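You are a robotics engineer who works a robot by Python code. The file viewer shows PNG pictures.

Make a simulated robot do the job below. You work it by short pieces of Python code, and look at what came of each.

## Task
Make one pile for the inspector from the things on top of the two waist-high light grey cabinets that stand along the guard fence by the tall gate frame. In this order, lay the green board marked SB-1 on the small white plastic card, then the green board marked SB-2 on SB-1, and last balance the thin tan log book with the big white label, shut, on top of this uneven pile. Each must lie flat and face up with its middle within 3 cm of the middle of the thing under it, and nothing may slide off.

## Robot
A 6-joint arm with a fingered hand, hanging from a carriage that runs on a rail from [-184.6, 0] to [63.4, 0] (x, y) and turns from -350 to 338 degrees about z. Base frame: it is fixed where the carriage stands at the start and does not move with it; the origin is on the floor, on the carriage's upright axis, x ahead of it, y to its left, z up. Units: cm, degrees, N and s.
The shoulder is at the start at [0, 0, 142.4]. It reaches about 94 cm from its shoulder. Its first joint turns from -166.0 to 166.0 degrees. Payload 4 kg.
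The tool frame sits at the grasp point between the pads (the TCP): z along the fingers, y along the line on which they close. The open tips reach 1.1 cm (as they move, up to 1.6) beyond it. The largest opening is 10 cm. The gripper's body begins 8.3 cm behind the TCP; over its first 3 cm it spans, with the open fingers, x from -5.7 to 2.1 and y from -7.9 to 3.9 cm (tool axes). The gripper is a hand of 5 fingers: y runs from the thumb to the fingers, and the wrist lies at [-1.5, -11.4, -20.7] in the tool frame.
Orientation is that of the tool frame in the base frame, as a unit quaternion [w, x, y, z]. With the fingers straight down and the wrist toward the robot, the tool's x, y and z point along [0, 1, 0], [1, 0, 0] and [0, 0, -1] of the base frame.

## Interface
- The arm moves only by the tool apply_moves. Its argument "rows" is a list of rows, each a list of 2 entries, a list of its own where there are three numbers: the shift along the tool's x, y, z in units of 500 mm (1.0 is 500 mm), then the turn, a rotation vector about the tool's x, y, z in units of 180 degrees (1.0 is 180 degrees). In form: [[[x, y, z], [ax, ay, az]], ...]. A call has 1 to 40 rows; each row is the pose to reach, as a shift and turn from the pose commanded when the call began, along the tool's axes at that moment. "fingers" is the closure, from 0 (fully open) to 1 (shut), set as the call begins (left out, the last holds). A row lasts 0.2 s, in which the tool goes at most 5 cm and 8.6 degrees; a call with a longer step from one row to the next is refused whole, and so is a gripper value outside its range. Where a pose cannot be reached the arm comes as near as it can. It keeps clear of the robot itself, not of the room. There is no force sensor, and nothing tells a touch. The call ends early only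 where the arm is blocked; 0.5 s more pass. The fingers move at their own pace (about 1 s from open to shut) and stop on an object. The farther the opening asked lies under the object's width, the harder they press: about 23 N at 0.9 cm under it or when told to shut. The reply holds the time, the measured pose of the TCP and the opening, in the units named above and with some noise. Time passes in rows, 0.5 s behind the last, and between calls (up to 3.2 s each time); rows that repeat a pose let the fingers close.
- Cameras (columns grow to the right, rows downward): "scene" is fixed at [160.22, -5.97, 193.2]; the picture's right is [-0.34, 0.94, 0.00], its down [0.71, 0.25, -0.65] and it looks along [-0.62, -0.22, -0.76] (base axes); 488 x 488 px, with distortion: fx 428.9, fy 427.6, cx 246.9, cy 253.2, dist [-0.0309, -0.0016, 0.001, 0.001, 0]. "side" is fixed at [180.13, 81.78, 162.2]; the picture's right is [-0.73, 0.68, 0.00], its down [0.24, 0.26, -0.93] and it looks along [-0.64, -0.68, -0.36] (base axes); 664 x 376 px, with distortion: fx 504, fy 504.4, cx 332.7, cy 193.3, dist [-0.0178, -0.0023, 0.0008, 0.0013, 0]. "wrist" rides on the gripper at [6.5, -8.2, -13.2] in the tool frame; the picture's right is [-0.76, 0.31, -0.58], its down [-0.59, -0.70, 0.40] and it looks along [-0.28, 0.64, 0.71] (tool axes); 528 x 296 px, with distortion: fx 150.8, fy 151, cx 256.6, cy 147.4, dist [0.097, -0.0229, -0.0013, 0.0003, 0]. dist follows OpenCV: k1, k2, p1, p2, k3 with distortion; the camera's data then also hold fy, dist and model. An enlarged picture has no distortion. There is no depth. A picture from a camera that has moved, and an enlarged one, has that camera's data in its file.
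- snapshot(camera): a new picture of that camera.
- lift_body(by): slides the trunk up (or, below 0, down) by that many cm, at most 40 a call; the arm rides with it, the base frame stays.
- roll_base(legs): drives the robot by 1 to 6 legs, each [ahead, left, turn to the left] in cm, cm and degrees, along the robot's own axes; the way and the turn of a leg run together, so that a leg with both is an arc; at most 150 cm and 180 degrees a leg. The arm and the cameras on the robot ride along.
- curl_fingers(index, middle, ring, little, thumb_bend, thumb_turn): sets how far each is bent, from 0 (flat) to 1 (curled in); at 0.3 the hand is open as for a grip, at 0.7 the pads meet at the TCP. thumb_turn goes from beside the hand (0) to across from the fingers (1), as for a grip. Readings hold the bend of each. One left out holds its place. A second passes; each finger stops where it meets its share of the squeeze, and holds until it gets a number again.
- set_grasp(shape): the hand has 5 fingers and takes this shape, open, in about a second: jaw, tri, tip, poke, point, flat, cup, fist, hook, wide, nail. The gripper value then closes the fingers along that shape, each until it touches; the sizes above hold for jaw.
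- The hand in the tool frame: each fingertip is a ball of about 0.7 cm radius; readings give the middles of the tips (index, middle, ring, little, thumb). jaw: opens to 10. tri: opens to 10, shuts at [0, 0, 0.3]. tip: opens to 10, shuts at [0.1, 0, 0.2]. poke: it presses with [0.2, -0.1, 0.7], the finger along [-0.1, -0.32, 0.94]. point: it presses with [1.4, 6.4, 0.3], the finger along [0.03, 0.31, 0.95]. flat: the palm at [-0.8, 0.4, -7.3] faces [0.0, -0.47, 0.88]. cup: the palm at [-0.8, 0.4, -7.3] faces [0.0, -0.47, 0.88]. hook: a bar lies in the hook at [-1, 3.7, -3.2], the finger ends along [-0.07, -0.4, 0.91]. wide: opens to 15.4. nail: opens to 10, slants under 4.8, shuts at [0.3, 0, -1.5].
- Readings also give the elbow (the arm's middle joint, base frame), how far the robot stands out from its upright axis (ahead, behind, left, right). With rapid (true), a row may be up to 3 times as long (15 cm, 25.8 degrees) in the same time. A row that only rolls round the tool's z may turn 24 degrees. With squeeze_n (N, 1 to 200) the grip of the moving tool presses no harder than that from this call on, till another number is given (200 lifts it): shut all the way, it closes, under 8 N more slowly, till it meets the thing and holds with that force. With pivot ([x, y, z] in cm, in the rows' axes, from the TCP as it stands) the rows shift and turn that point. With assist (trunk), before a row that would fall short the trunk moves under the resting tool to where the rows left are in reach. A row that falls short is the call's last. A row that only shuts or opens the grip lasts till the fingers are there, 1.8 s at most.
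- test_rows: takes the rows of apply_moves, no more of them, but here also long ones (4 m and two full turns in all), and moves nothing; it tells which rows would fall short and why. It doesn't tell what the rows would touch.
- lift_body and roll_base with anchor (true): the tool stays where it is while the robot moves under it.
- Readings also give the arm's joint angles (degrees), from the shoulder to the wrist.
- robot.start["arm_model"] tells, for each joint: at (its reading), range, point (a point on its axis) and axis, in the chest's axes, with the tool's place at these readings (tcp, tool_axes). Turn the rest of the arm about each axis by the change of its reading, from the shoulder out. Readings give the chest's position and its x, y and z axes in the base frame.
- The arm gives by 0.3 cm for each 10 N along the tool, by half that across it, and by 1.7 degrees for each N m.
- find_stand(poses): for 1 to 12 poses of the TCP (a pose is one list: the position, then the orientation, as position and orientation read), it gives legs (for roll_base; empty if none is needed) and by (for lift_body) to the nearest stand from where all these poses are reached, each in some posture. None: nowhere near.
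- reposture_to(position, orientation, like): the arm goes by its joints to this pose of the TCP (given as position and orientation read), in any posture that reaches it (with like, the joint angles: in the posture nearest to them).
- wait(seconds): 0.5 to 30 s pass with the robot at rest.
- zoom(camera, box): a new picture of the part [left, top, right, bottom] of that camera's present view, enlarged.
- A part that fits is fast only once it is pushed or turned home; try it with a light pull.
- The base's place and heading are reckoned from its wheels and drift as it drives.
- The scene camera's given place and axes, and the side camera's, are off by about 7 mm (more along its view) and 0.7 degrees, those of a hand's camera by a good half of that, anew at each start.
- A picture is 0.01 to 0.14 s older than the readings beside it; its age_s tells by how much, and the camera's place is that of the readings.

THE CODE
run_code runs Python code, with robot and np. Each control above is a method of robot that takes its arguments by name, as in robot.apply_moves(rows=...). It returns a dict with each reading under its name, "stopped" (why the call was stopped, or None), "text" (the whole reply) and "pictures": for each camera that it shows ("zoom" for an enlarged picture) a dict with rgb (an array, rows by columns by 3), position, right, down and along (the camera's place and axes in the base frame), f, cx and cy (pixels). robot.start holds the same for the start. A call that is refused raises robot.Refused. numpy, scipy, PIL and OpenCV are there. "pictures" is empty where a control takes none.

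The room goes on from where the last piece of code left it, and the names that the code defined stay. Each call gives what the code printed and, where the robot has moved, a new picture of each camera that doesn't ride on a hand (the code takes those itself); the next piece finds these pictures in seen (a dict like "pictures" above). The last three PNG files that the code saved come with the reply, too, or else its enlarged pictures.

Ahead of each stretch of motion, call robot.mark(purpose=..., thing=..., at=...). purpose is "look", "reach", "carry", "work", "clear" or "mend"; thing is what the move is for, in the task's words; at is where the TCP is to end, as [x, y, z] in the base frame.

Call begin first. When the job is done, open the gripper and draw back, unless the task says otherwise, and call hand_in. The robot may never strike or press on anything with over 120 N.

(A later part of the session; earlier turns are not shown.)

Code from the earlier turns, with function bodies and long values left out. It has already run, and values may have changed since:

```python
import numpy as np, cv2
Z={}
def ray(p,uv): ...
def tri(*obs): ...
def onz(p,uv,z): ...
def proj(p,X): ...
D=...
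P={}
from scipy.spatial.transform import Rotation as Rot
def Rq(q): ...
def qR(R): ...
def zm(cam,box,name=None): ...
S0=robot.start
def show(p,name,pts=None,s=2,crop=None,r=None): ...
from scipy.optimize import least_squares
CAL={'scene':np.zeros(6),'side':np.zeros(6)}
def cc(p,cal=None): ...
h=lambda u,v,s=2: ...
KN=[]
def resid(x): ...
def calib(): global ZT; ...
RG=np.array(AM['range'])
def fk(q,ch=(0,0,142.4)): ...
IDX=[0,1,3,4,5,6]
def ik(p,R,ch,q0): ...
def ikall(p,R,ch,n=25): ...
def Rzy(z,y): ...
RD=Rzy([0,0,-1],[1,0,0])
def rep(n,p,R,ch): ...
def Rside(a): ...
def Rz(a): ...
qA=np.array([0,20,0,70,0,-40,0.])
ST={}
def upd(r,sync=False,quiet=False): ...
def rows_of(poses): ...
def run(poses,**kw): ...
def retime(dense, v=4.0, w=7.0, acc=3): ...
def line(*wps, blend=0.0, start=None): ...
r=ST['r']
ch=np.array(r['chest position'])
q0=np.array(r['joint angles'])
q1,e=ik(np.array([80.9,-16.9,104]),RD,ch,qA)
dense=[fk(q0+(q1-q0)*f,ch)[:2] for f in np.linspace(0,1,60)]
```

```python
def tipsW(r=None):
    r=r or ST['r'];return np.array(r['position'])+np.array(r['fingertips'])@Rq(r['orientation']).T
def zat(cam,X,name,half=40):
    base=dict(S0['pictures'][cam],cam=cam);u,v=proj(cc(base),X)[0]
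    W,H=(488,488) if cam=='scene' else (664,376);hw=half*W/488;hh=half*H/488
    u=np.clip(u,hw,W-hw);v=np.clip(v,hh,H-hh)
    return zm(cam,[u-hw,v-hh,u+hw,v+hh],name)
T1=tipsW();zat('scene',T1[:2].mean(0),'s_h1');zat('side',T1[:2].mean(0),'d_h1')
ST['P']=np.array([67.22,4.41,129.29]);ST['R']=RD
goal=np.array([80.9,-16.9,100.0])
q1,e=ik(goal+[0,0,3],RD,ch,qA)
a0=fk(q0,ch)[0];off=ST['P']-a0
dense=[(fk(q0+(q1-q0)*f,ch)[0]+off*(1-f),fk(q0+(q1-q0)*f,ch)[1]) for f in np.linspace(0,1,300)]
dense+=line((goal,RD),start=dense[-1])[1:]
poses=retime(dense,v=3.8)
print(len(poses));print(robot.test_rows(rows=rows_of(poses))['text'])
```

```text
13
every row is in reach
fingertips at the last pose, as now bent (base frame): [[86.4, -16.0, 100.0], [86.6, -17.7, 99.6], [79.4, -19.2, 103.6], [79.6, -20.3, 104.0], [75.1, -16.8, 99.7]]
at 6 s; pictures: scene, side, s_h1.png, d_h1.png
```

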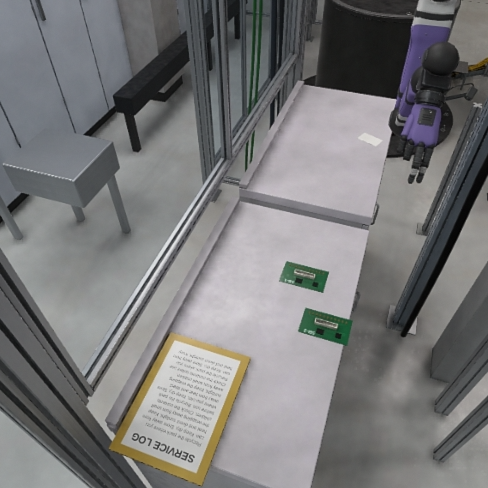

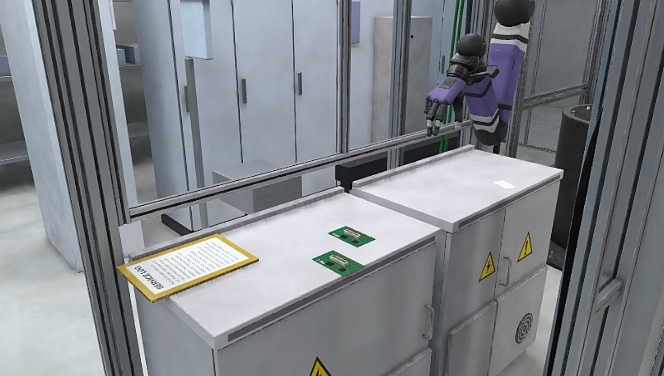

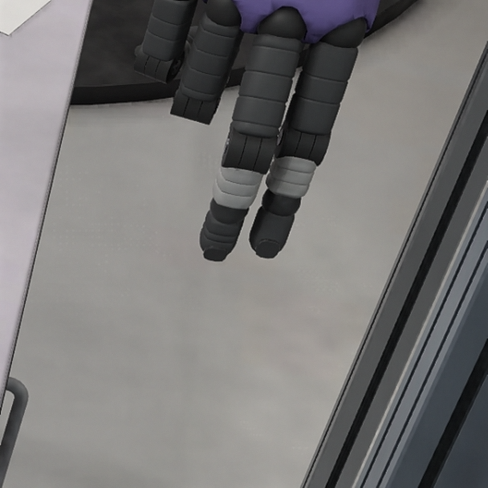

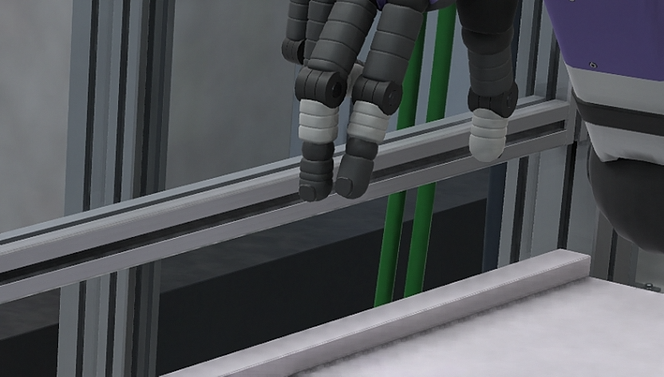

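```python
r=run(poses,fingers=0.7)
T2=tipsW();print(T2)
c=np.array([80.9,-16.9,98])
a=zat('scene',c,'s_h2');b=zat('side',c,'d_h2')
rad=lambda p,X:0.7*p['f']/np.linalg.norm(X-p['position'],axis=-1)
show(a,'a',proj(cc(a),T2[[0,1,4]]),r=rad(a,T2[[0,1,4]]));show(b,'b',proj(cc(b),T2[[0,1,4]]),r=rad(b,T2[[0,1,4]]))
w=robot.snapshot(camera='wrist')['pictures']['wrist'];u,v=proj(w,c)[0];print(u,v)
wz=zm('wrist',[u-80,v-45,u+80,v+45],'w_2');show(wz,'c',proj(wz,np.r_[T2[[0,1,4]],P['con1'],P['sb1']]))
```

```text
t 8.9 stop None pos [81.02, -16.87, 99.96] q [0.0, 0.706, 0.708, -0.001] w 2.99 J [30.1, 12.5, 0.0, 77.4, -29.9, -53.0, -0.4] base [30.13, -0.06, 0.2] chest [30.07, 0.04, 159.97]
   bend [0.58, 0.58, 0.94, 0.96, 0.57, 1.0] tips [[0.89, 2.21, 0.46], [-0.78, 2.24, 0.37], [-2.39, -1.7, -4.03], [-3.24, -1.52, -4.97], [0.01, -2.24, 0.19]]
   cmd [ 80.9 -16.9 100. ] err [ 0.12  0.03 -0.04] rot err [-0.08  0.08  0.16]
[[ 83.23 -15.97  99.5 ]
 [ 83.26 -17.64  99.59]
 [ 79.33 -19.26 104.  ]
 [ 79.52 -20.11 104.94]
 [ 78.78 -16.87  99.77]]
246.65032356212689 180.97685841697503
at 9 s; pictures: scene, side, b.png, w_2.png, c.png
```

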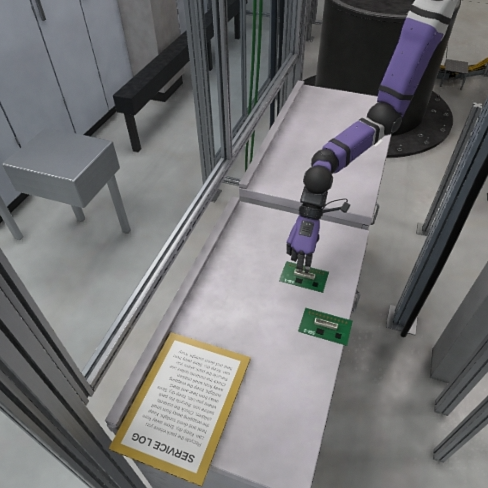

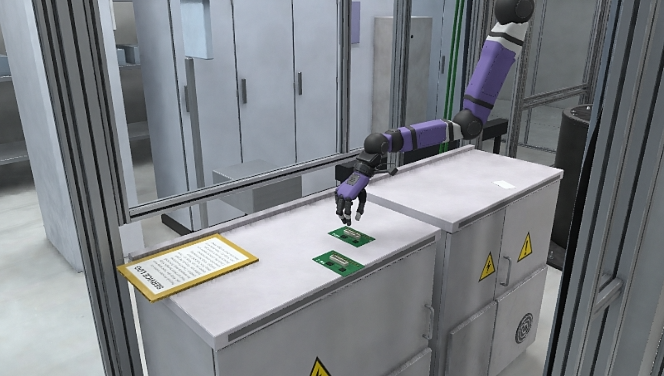

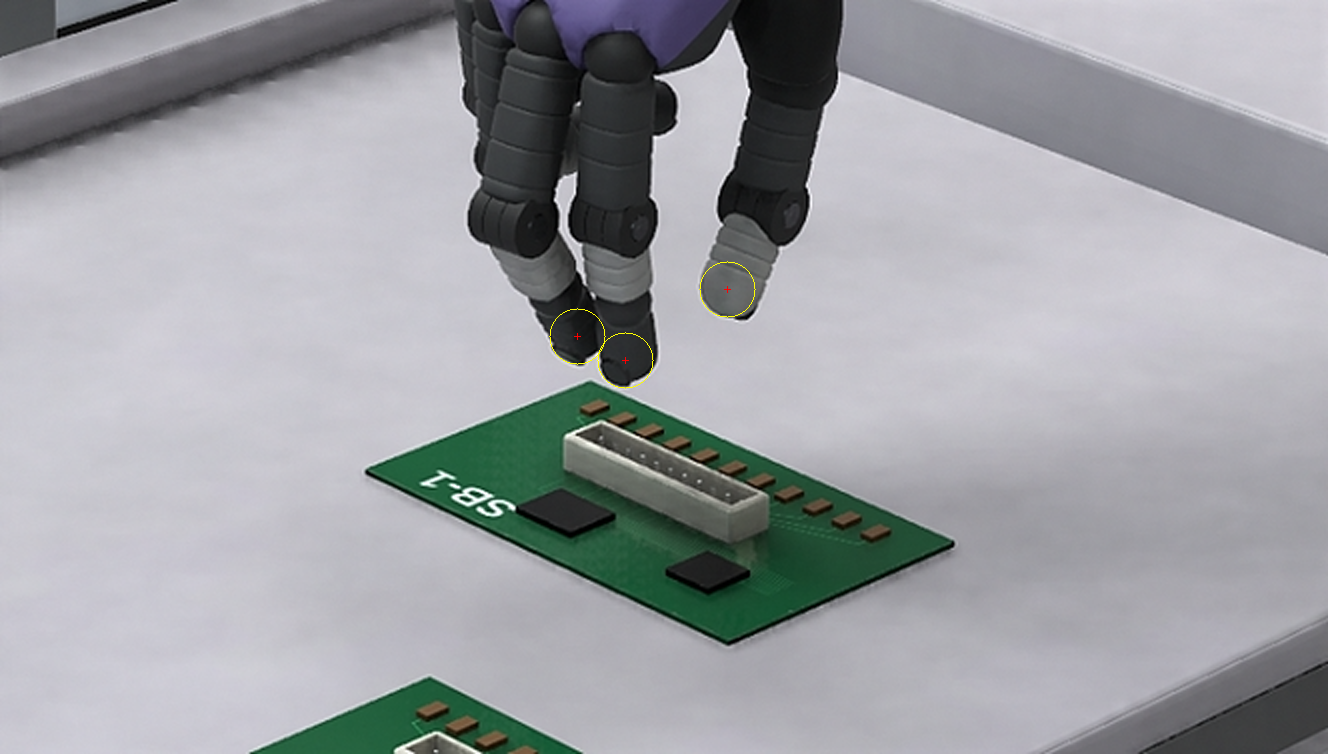

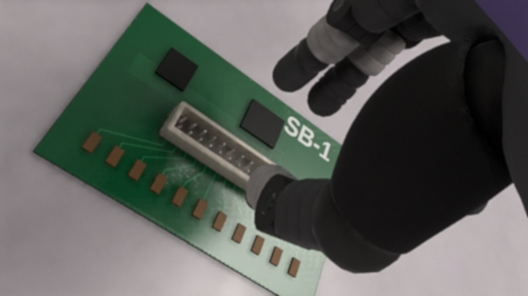

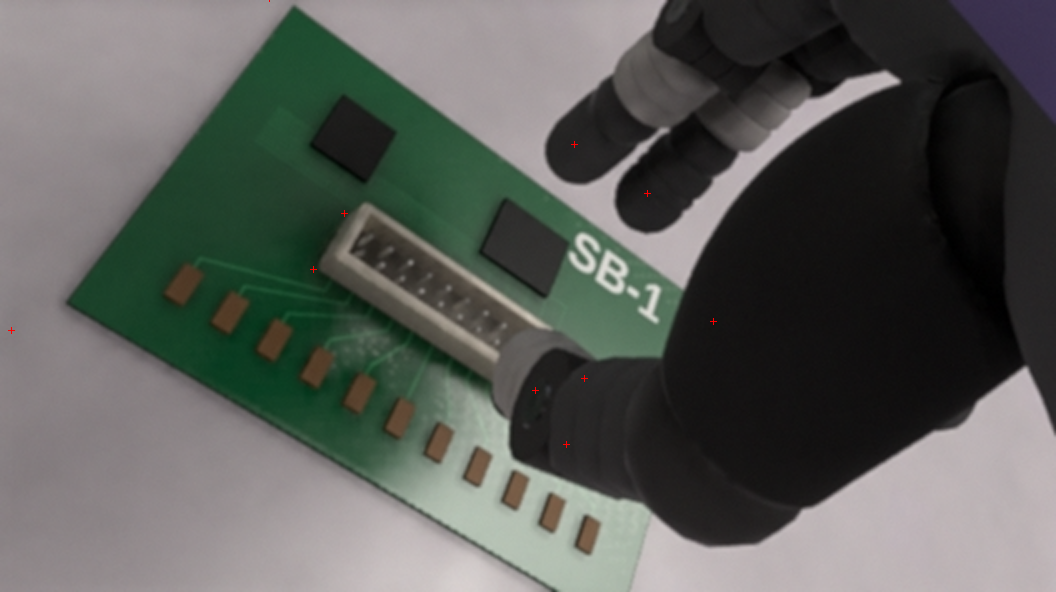

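```python
show(Z['s_h2'],'a',proj(cc(Z['s_h2']),T2[[0,1,4]]),r=rad(Z['s_h2'],T2[[0,1,4]]))
wz=zm('wrist',[130,110,340,296],'w_2b');show(wz,'c',proj(wz,np.r_[T2[[0,1,4]],P['con1'],P['sb1']]))
print({k:v for k,v in wz.items() if k!='rgb'})
p=Z['d_h1'];show(p,'b',proj(cc(p),T1[[0,1,4]]),r=rad(p,T1[[0,1,4]]))
print(proj(cc(Z['s_h1']),T1[[0,1]]))
```

```text
{'position': array([ 72.52, -10.31, 113.11]), 'right': array([ 0.31, -0.75,  0.58]), 'down': array([-0.7 , -0.59, -0.4 ]), 'along': array([ 0.64, -0.28, -0.71]), 'f': 253.0, 'cx': 296.7, 'cy': 62.0, 'age_s': 0.054, 'cam': 'wrist'}
[[266.57 243.11]
 [218.15 247.52]]
at 9 s; pictures: w_2b.png, c.png, b.png
```

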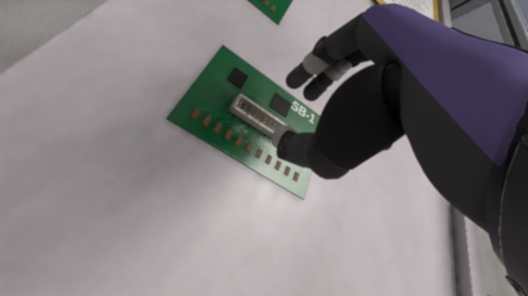

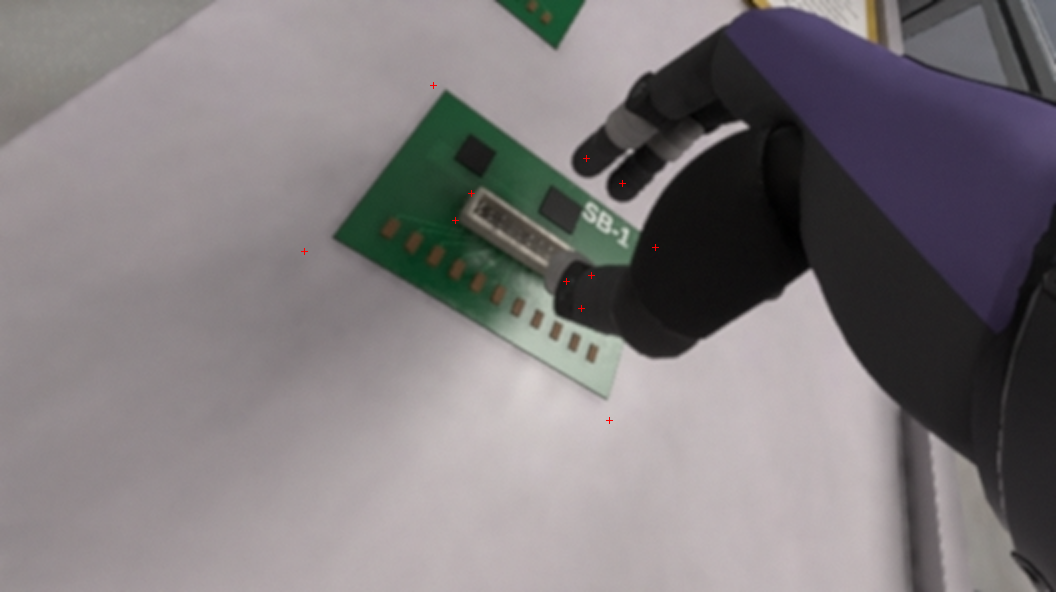

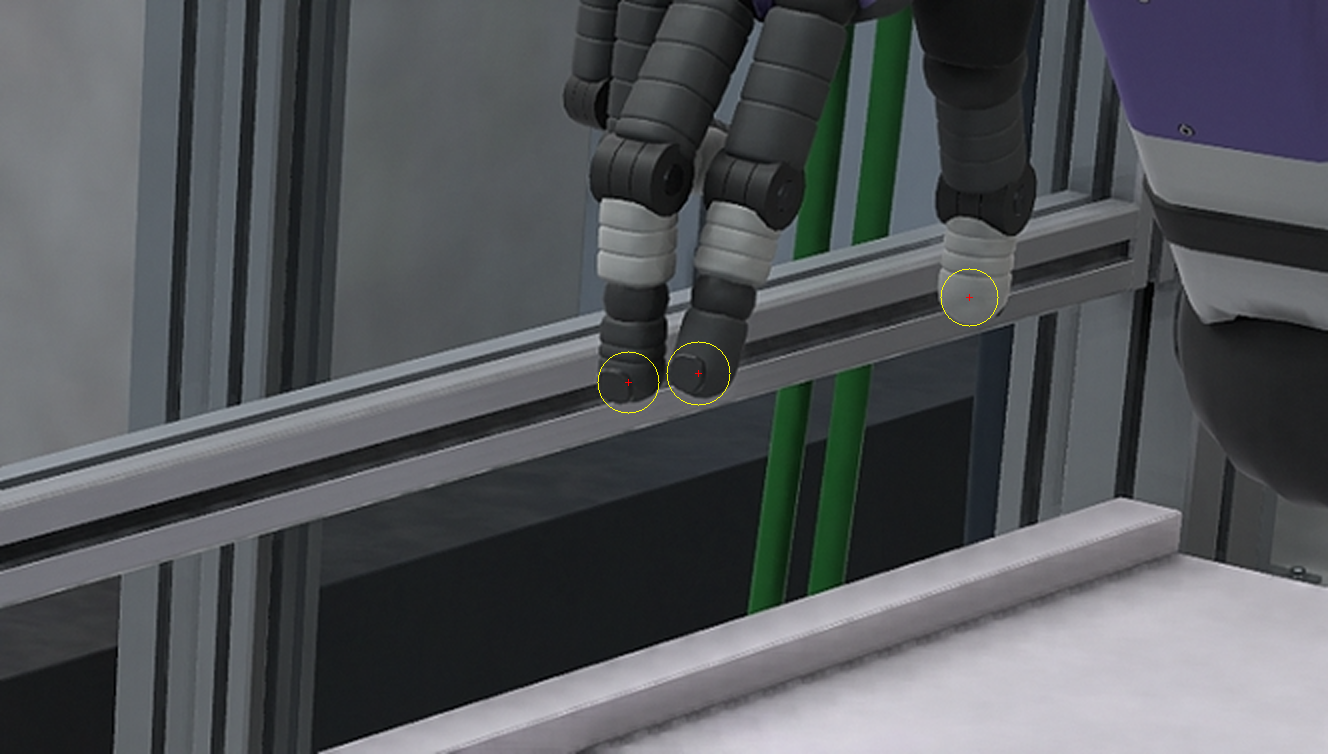

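View /workdir/runs/start0/a.png

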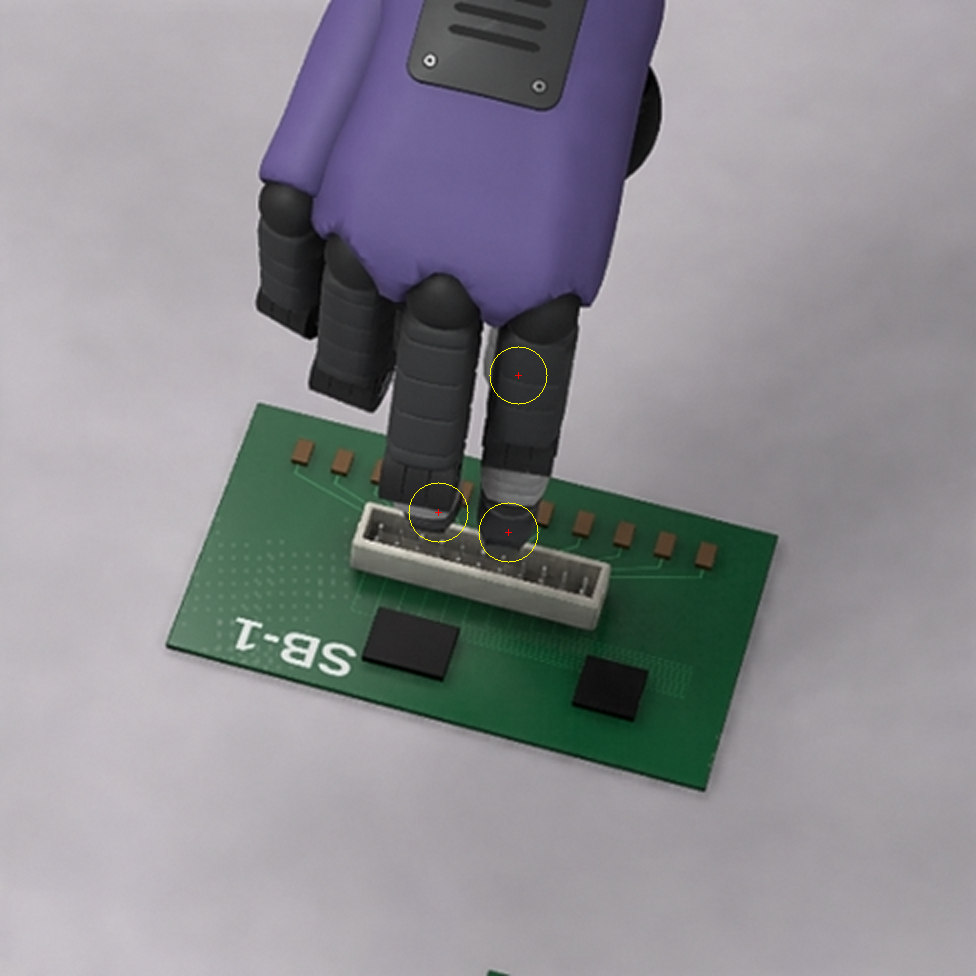

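```python
for i,uv in zip([0,1,4],[(700,366),(630,374),(972,294)]): KN.append((Z['d_h1'],h(*uv),T1[i],2.5))
for i,uv in zip([0,1],[(266.5,242),(217,246)]): KN.append((Z['s_h1'],uv,T1[i],2.5))
for i,uv in zip([0,1,4],[(627,359),(578,335),(729,290)]): KN.append((Z['d_h2'],h(*uv),T2[i],1.5))
for i,uv in zip([0,1],[(507,523),(436,507)]): KN.append((Z['s_h2'],h(*uv),T2[i],2))
def cw(p,v=None):
    v=CAL['wrist'] if v is None else v
    B=np.c_[p['right'],p['down'],p['along']];B2=B@Rot.from_rotvec(np.radians(v[3:])).as_matrix()
    q=dict(p);q['position']=np.array(p['position'])+B@v[:3];q['right'],q['down'],q['along']=B2.T;return q
CAL['wrist']=np.zeros(6)
WO=[('w_2',h(67,302),('sb1',1)),('w_2',h(294,7),('sb1',2)),('w_2',h(325,256),('con1',1)),('w_2',h(368,203),('con1',2)),
    ('w_2b',h(608,399),('sb1',0)),('w_2b',h(333,237),('sb1',1)),('w_2b',h(446,90),('sb1',2)),('w_2b',h(556,48),('sb2',0))]
WK=[('w_2',h(579,150),T2[0],1.5),('w_2',h(648,199),T2[1],1.5),('w_2',h(535,378),T2[4],4)]
def resid2(x):
    cal={'scene':x[:6],'side':x[6:12]};v=x[13:19];r=list(resid(x[:13]))
    r+=list(v/[.4,.4,.9,.35,.35,.35])
    for k,uv,(n,i) in WO:
        a,ua,b,ub=D[n];X=tri((cc(Z[a],cal),ua[i]),(cc(Z[b],cal),ub[i]))[0]
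        r+=list((proj(cw(Z[k],v),X)[0]-uv)/(Z[k]['f']/250))
    for k,uv,X,s in WK: r+=list((proj(cw(Z[k],v),X)[0]-uv)/s)
    return np.array(r)
def calib2():
    global ZT
    s=least_squares(resid2,np.r_[CAL['scene'],CAL['side'],ZT,CAL['wrist']]);CAL['scene']=s.x[:6];CAL['side']=s.x[6:12];ZT=s.x[12];CAL['wrist']=s.x[13:]
    print('cal',s.x,'cost',s.cost,len(s.fun));print('sd',np.sqrt(np.diag(np.linalg.inv(s.jac.T@s.jac))));print(s.fun.round(1))
    for k,(a,ua,b,ub) in D.items():
        pts=np.array([tri((cc(Z[a]),x),(cc(Z[b]),y))[0] for x,y in zip(ua,ub)]);P[k]=pts
        print(k,'centre',pts.mean(0),'z',pts[:,2],'sides',np.linalg.norm(pts-np.roll(pts,-1,0),axis=1), 'ang',[float(round(np.degrees(np.arctan2(*(pts[(i+1)%4]-pts[i])[1::-1])),1)) for i in range(4)])
calib2()
show(Z['w_2'],'c',proj(cw(Z['w_2']),np.r_[T2[[0,1,4]],P['con1'],P['sb1']]))
```

```text
cal [-0.42 -0.29 -0.22 -0.5   0.39 -0.33  0.09  0.49  0.03  0.15 -0.1   0.34 94.49 -0.   -0.2  -1.54  0.11 -0.18 -0.29] cost 24.6800866031634 118
sd [0.16 0.25 0.19 0.11 0.09 0.09 0.19 0.24 0.21 0.08 0.06 0.09 0.05 0.12 0.11 0.1  0.28 0.3  0.24]
[-0.7 -0.5 -0.4 -1.   0.8 -0.7  0.1  0.8  0.   0.3 -0.2  0.7 -0.1 -0.7 -0.4 -1.6  0.  -0.6  0.4  0.2 -0.3 -0.2 -0.1 -0.3  0.5  0.1  0.7  0.5  0.1
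  0.3 -0.   1.  -0.1  1.2 -0.4  0.4 -0.2 -0.2  0.3 -0.1 -0.2 -0.3  0.1 -0.2 -0.3 -0.8 -0.4  0.7 -0.3 -0.2  0.1  0.   1.2 -0.7  0.7 -0.1  0.7 -0.3
 -0.1  0.5  1.   0.5  0.  -1.   0.2 -0.3  0.4  0.6 -0.  -0.4  0.4  0.1  0.  -0.2 -0.1  0.  -0.2 -0.8 -0.4  0.3  0.   0.1 -1.3  0.5  0.4 -1.2 -0.3
  0.8  0.  -0.3 -0.  -0.5 -1.7  0.3 -0.5 -0.8 -0.6  1.   0.1 -0.9  3.1 -0.7 -0.6 -0.  -0.1 -0.3 -0.9  1.1  0.  -1.   0.2  1.3 -0.2  0.3 -1.  -0.8
  0.9 -0.4]
sb1 centre [ 81.44 -16.68  94.67] z [94.7  94.64 94.71 94.62] sides [12.96  8.05 13.    7.98] ang [90.7, 0.3, -89.6, -180.0]
sb2 centre [95.89 -7.15 94.63] z [94.65 94.57 94.66 94.62] sides [12.96  8.04 13.03  8.05] ang [90.2, 0.2, -89.8, 179.7]
card centre [ 4.69 -8.94 94.6 ] z [94.69 94.61 94.57 94.52] sides [8.5  5.26 8.52 5.21] ang [68.0, -23.8, -112.3, 156.0]
book centre [126.91 -33.94  95.24] z [95.2  95.27 95.24 95.25] sides [22.03 31.14 22.06 31.06] ang [90.1, -0.0, -90.1, 179.9]
con1 centre [ 81.09 -16.75  95.65] z [95.58 95.75 95.67 95.62] sides [6.19 1.29 6.08 1.4 ] ang [88.9, 0.6, -90.2, -175.0]
con2 centre [95.58 -7.2  95.62] z [95.61 95.61 95.62 95.62] sides [6.07 1.3  6.05 1.29] ang [90.3, 0.2, -89.9, -179.0]
at 9 s; pictures: c.png
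```

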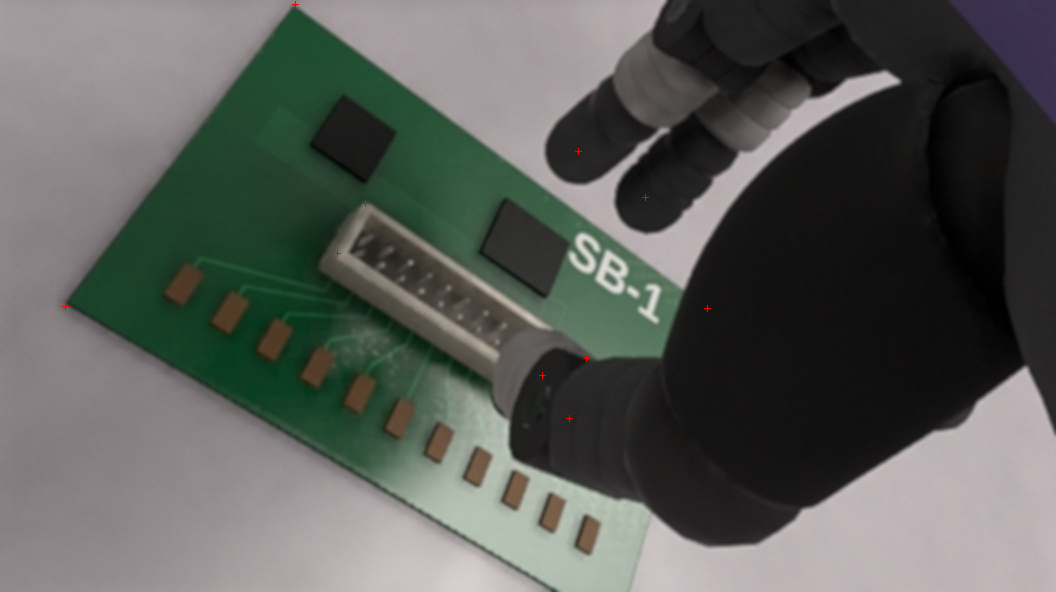

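```python
for uv in [(378,607),(460,622),(443,672),(363,656),(585,655),(648,666),(635,713),(572,701)]: print(onz(cc(Z['s_h2']),h(*uv),94.88)-P['con1'].mean(0))
def Ry(a): return Rot.from_euler('y',a,degrees=True).as_matrix()
RG1=Ry(-2.0)@RD
print(RG1@[0,-1.35,0.25],RG1@[0,1.35,0.35])
robot.mark(purpose='reach',thing='green board SB-1',at=[81.1,-16.5,95.85])
bias=np.array([0.08,0.02,-0.02])
g=np.array([81.08,-16.5,95.85])-bias
r=run(retime(line((g+[0,0,2.2],RG1),(g,RG1),blend=0.8),v=1.4,acc=2),fingers=0.76)
T3=tipsW();print(T3)
c=np.array([81,-16.7,96])
b=zat('side',c,'d_h3');show(b,'b',proj(cc(b),T3[[0,1,4]]),r=rad(b,T3[[0,1,4]]))
w=robot.snapshot(camera='wrist')['pictures']['wrist'];u,v=proj(cw(w),c)[0]
wz=zm('wrist',[u-60,v-34,u+60,v+34]);show(wz,'c',proj(cw(wz),np.r_[T3[[0,1,4]],P['con1'],P['sb1']]))
```

```text
[ 1.76 -1.96 -0.77]
[ 1.56  0.   -0.77]
[ 3.14 -0.01 -0.77]
[ 3.3  -1.91 -0.77]
[ 1.55  3.04 -0.77]
[ 1.39  4.52 -0.77]
[ 2.84  4.55 -0.77]
[ 2.98  3.07 -0.77]
[-1.34  0.   -0.3 ] [ 1.36  0.   -0.3 ]
t 10.2 stop None pos [81.36, -16.41, 96.69] q [0.016, 0.705, 0.709, 0.019] w 2.35 J [29.6, 12.3, 0.0, 70.2, -26.2, -43.6, -4.9] base [30.12, -0.06, 0.2] chest [30.1, 0.05, 160.0]
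   bend [0.66, 0.6, 0.94, 0.95, 0.61, 1.0] tips [[0.83, 1.33, 0.3], [-0.76, 1.88, 0.43], [-2.39, -1.7, -4.03], [-3.41, -1.62, -4.77], [0.02, -2.04, 0.35]]
   cmd [ 81.   -16.52  95.87] err [0.36 0.11 0.82] rot err [ 0.24 -0.84  0.33]
[[ 82.7  -15.57  96.46]
 [ 83.26 -17.16  96.35]
 [ 79.48 -18.83 100.62]
 [ 79.53 -19.85 101.36]
 [ 79.34 -16.4   96.24]]
at 10 s; pictures: scene, side, d_h3.png, b.png, c.png
```

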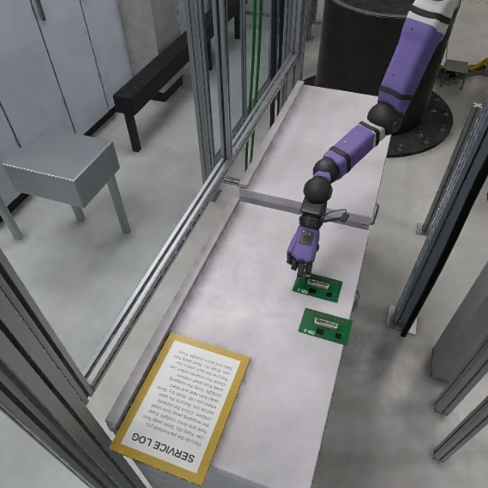

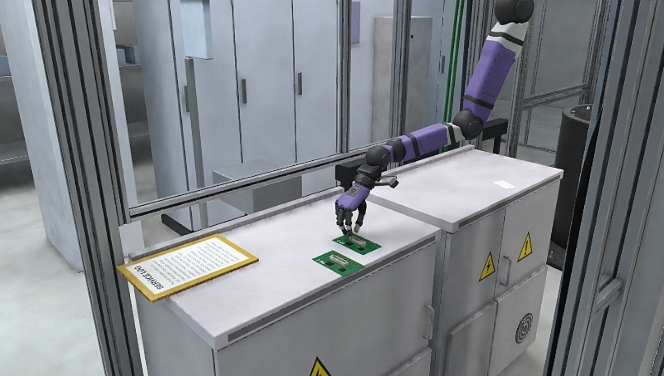

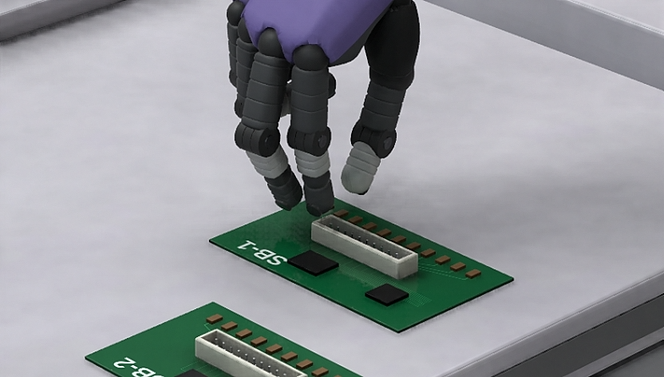

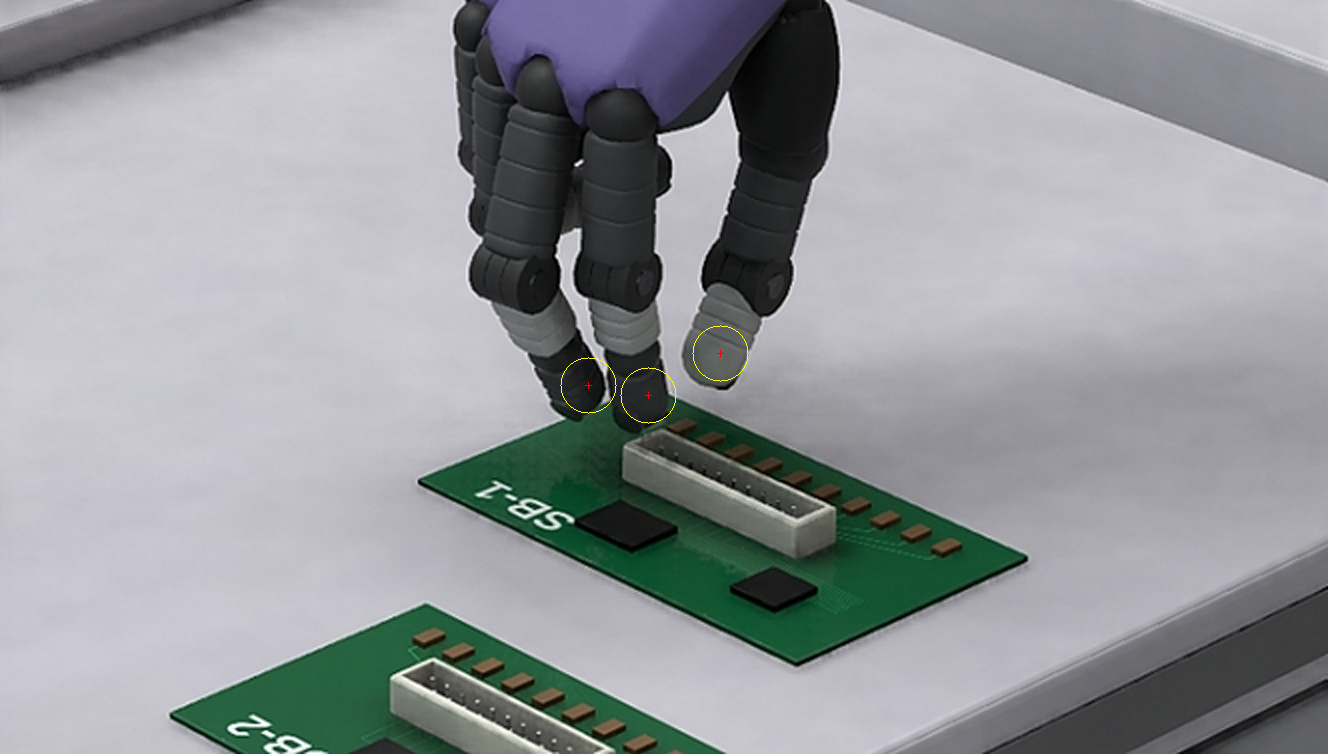

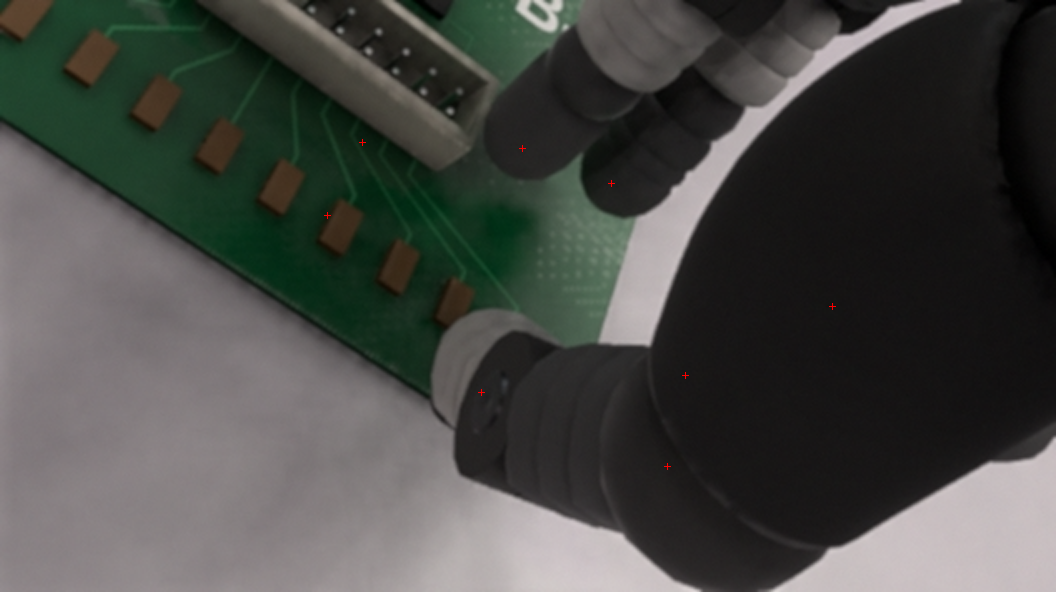

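```python
print(r['text'])
sn=robot.snapshot(camera='wrist');print({k:v for k,v in sn.items() if k not in('pictures',)})
w=sn['pictures']['wrist'];print(w['position'])
a=zat('scene',[84,-14,96],'s_h3')
u,v=proj(cw(w),[84,-14,95])[0]
wz=zm('wrist',[u-100,v-56,u+100,v+56],'w_3');show(wz,'c');show(a,'a',proj(cc(a),T3[[0,1,4]]),r=rad(a,T3[[0,1,4]]))
for uv in [(418,481),(800,661),(1028,558)]: print(onz(cc(Z['d_h3']),h(*uv),94.66))
```

```text
t: 10.2
position: [81.36, -16.41, 96.69]
orientation: [0.016, 0.705, 0.709, 0.019]
gripper_width: 2.35
shape: tri
bend: [0.66, 0.6, 0.94, 0.95, 0.61, 1.0]
fingertips: [[0.83, 1.33, 0.3], [-0.76, 1.88, 0.43], [-2.39, -1.7, -4.03], [-3.41, -1.62, -4.77], [0.02, -2.04, 0.35]]
joint angles: [29.6, 12.3, 0.0, 70.2, -26.2, -43.6, -4.9]
elbow: [39.92, -5.67, 124.64]
joints allow a turn about the tool's z of: [100.0, -50.0]
trunk travel left (down, up): [-55.3, 4.7]
robot x, y, heading: [30.12, -0.06, 0.2]
stands out: [56.8, 9.6, 9.7, 22.8]
chest position: [30.1, 0.05, 160.0]
chest axes: [[1.0, 0.0018, 0.0006], [-0.0018, 1.0, 0.0001], [-0.0006, -0.0001, 1.0]]
{'stopped': None, 'text': 'taken', 'taken': ''}
[ 72.45 -10.02 109.33]
[ 87.72 -18.56  94.66]
[87.54 -5.61 94.66]
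[79.72 -5.56 94.66]
at 10 s; pictures: w_3.png, c.png, a.png
```

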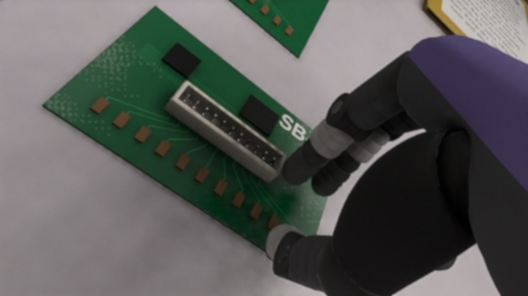

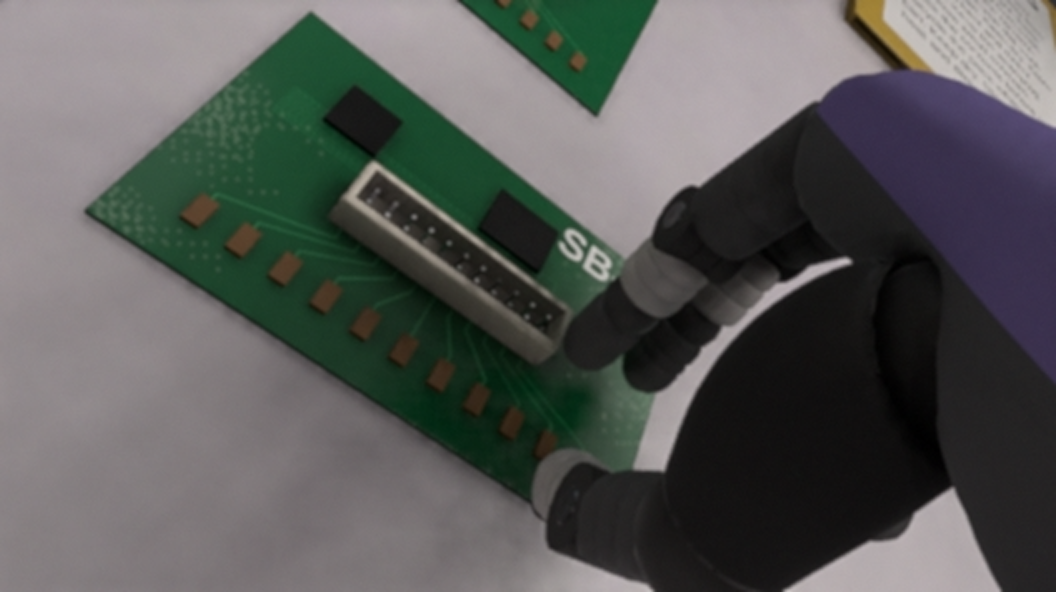

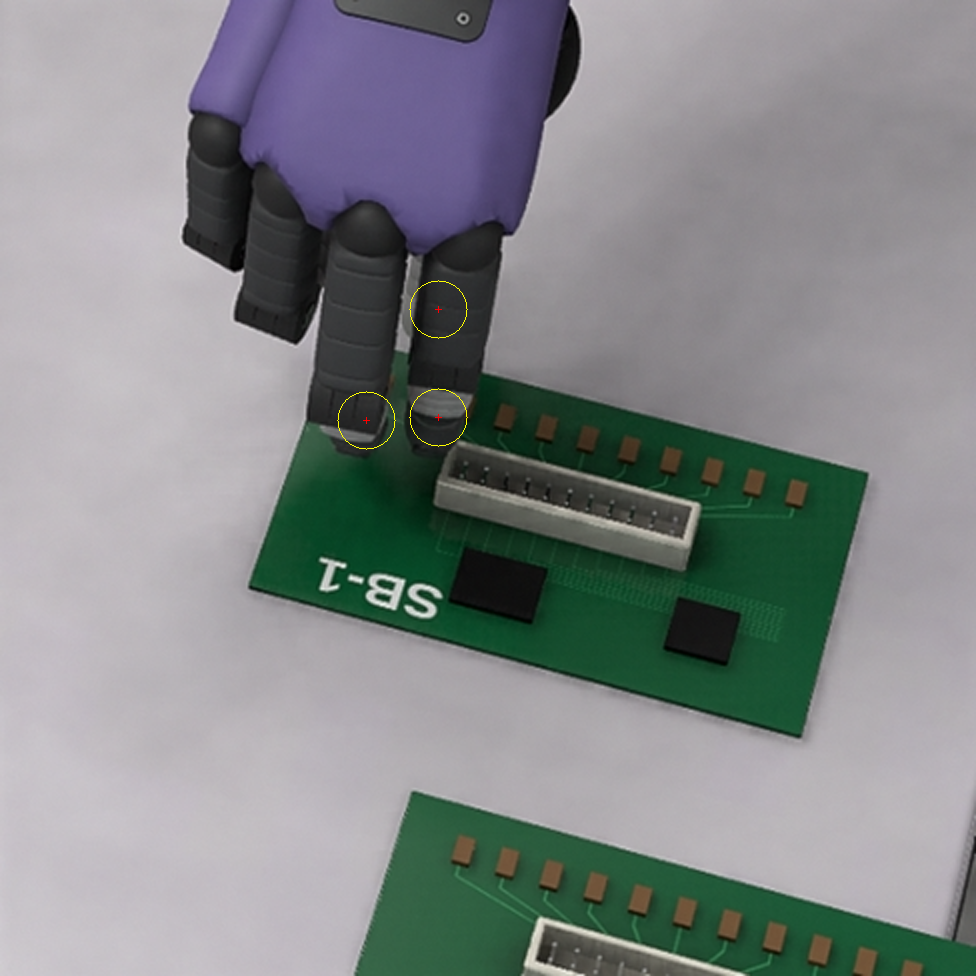

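```python
r=upd(robot.wait(seconds=0.5));T3=tipsW();print(T3, np.array(r['position'])-ST['P'])
w=robot.snapshot(camera='wrist')['pictures']['wrist'];u,v=proj(cw(w),T3[0])[0]
wz=zm('wrist',[u-44,v-15,u+44,v+35],'w_3b');show(wz,'c',proj(cw(wz),T3[[0,1,4]]))
b=zat('side',[82,-15,96],'d_h3b',half=25);show(b,'b',proj(cc(b),T3[[0,1,4]]),r=rad(b,T3[[0,1,4]]))
a=zat('scene',[82,-15,96],'s_h3b',half=25);show(a,'a',proj(cc(a),T3[[0,1,4]]),r=rad(a,T3[[0,1,4]]))
```

```text
t 10.7 stop None pos [81.36, -16.45, 96.6] q [0.017, 0.705, 0.709, 0.02] w 2.31 J [29.9, 12.2, 0.0, 70.3, -26.7, -43.6, -4.8] base [30.12, -0.06, 0.2] chest [30.09, 0.05, 159.98]
   bend [0.65, 0.6, 0.94, 0.96, 0.61, 1.0] tips [[0.72, 1.52, 0.35], [-0.76, 1.88, 0.43], [-2.39, -1.7, -4.03], [-3.35, -1.59, -4.88], [0.02, -2.04, 0.35]]
[[ 82.89 -15.72  96.33]
 [ 83.26 -17.2   96.27]
 [ 79.47 -18.87 100.53]
 [ 79.54 -19.83 101.38]
 [ 79.34 -16.44  96.14]] [0.36 0.07 0.73]
at 11 s; pictures: scene, side, b.png, s_h3b.png, a.png
```

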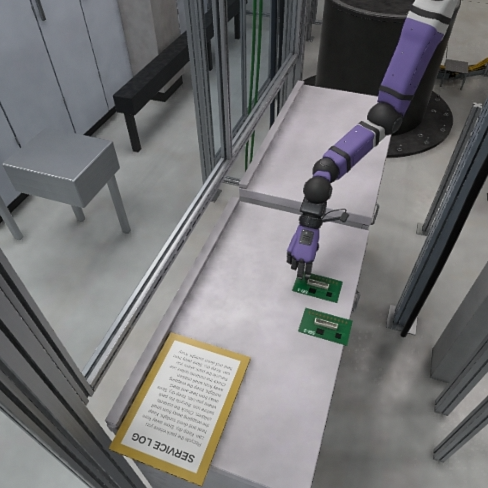

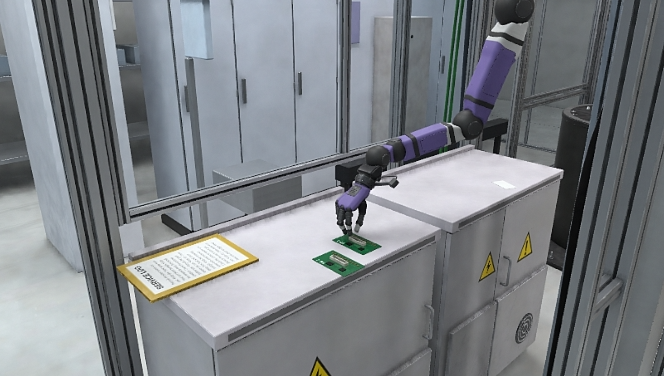

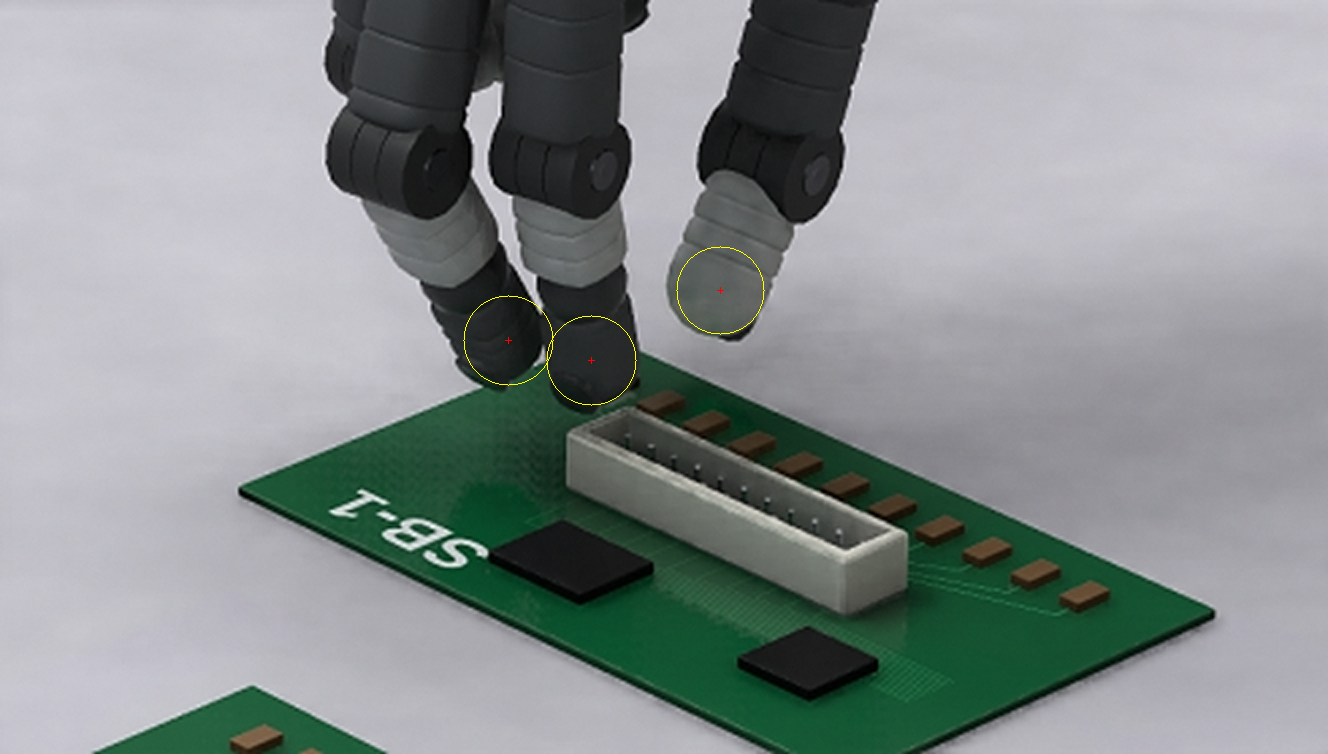

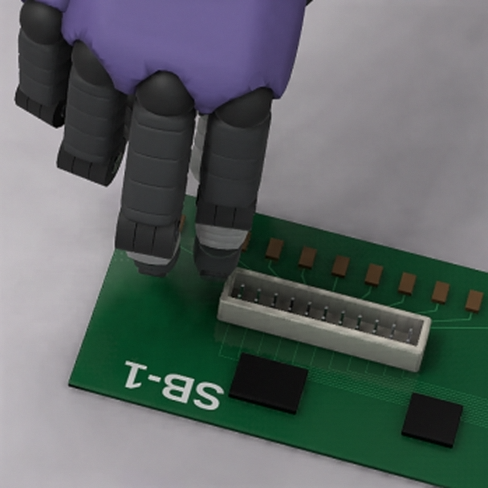

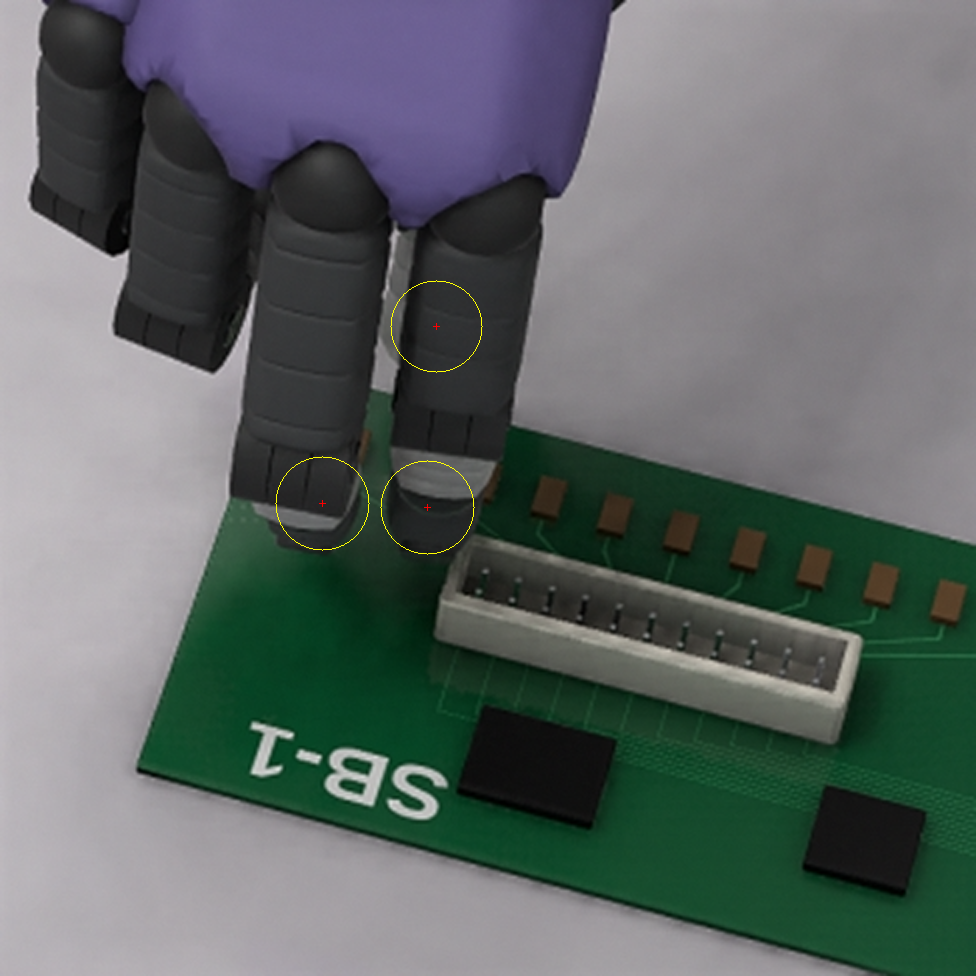

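```python
robot.mark(purpose='mend',thing='green board SB-1',at=[83.3,-11.9,97.6])
p0=ST['P'].copy();g=np.array([83.3,-11.9,97.7])-bias
r=run(retime(line((p0+[0,0,2.8],RG1),(g+[0,0,1.0],RG1),(g,RG1),blend=1.0),v=1.6,acc=2))
T4=tipsW();print(T4)
c=np.array([83.3,-12,96])
b=zat('side',c,'d_h4');show(b,'b',proj(cc(b),T4[[0,1,4]]),r=rad(b,T4[[0,1,4]]))
a=zat('scene',c,'s_h4');show(a,'a',proj(cc(a),T4[[0,1,4]]),r=rad(a,T4[[0,1,4]]))
w=robot.snapshot(camera='wrist')['pictures']['wrist'];u,v=proj(cw(w),c)[0]
sh=np.array([83.65,-12.07,0])-np.r_[P['sb1'].mean(0)[:2],0]
wz=zm('wrist',[u-90,v-50,u+90,v+50],'w_4');show(wz,'c',proj(cw(wz),np.r_[T4[[0,1,4]],P['con1']+sh,P['sb1']+sh]))
```

```text
t 12.6 stop None pos [83.27, -11.83, 97.76] q [0.013, 0.706, 0.708, 0.012] w 2.49 J [21.6, 11.9, 0.0, 73.3, -19.8, -46.5, -2.6] base [30.13, -0.06, 0.2] chest [30.07, 0.04, 159.97]
   bend [0.6, 0.6, 0.94, 0.96, 0.6, 1.0] tips [[0.93, 1.93, 0.33], [-0.76, 1.88, 0.43], [-2.39, -1.7, -4.03], [-3.35, -1.59, -4.88], [0.02, -2.04, 0.35]]
   cmd [ 83.22 -11.92  97.72] err [0.05 0.09 0.04] rot err [-0.08 -0.03  0.16]
[[ 85.21 -10.89  97.5 ]
 [ 85.17 -12.59  97.4 ]
 [ 81.44 -14.22 101.73]
 [ 81.52 -15.18 102.59]
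 [ 81.24 -11.82  97.34]]
at 13 s; pictures: scene, side, a.png, w_4.png, c.png
```

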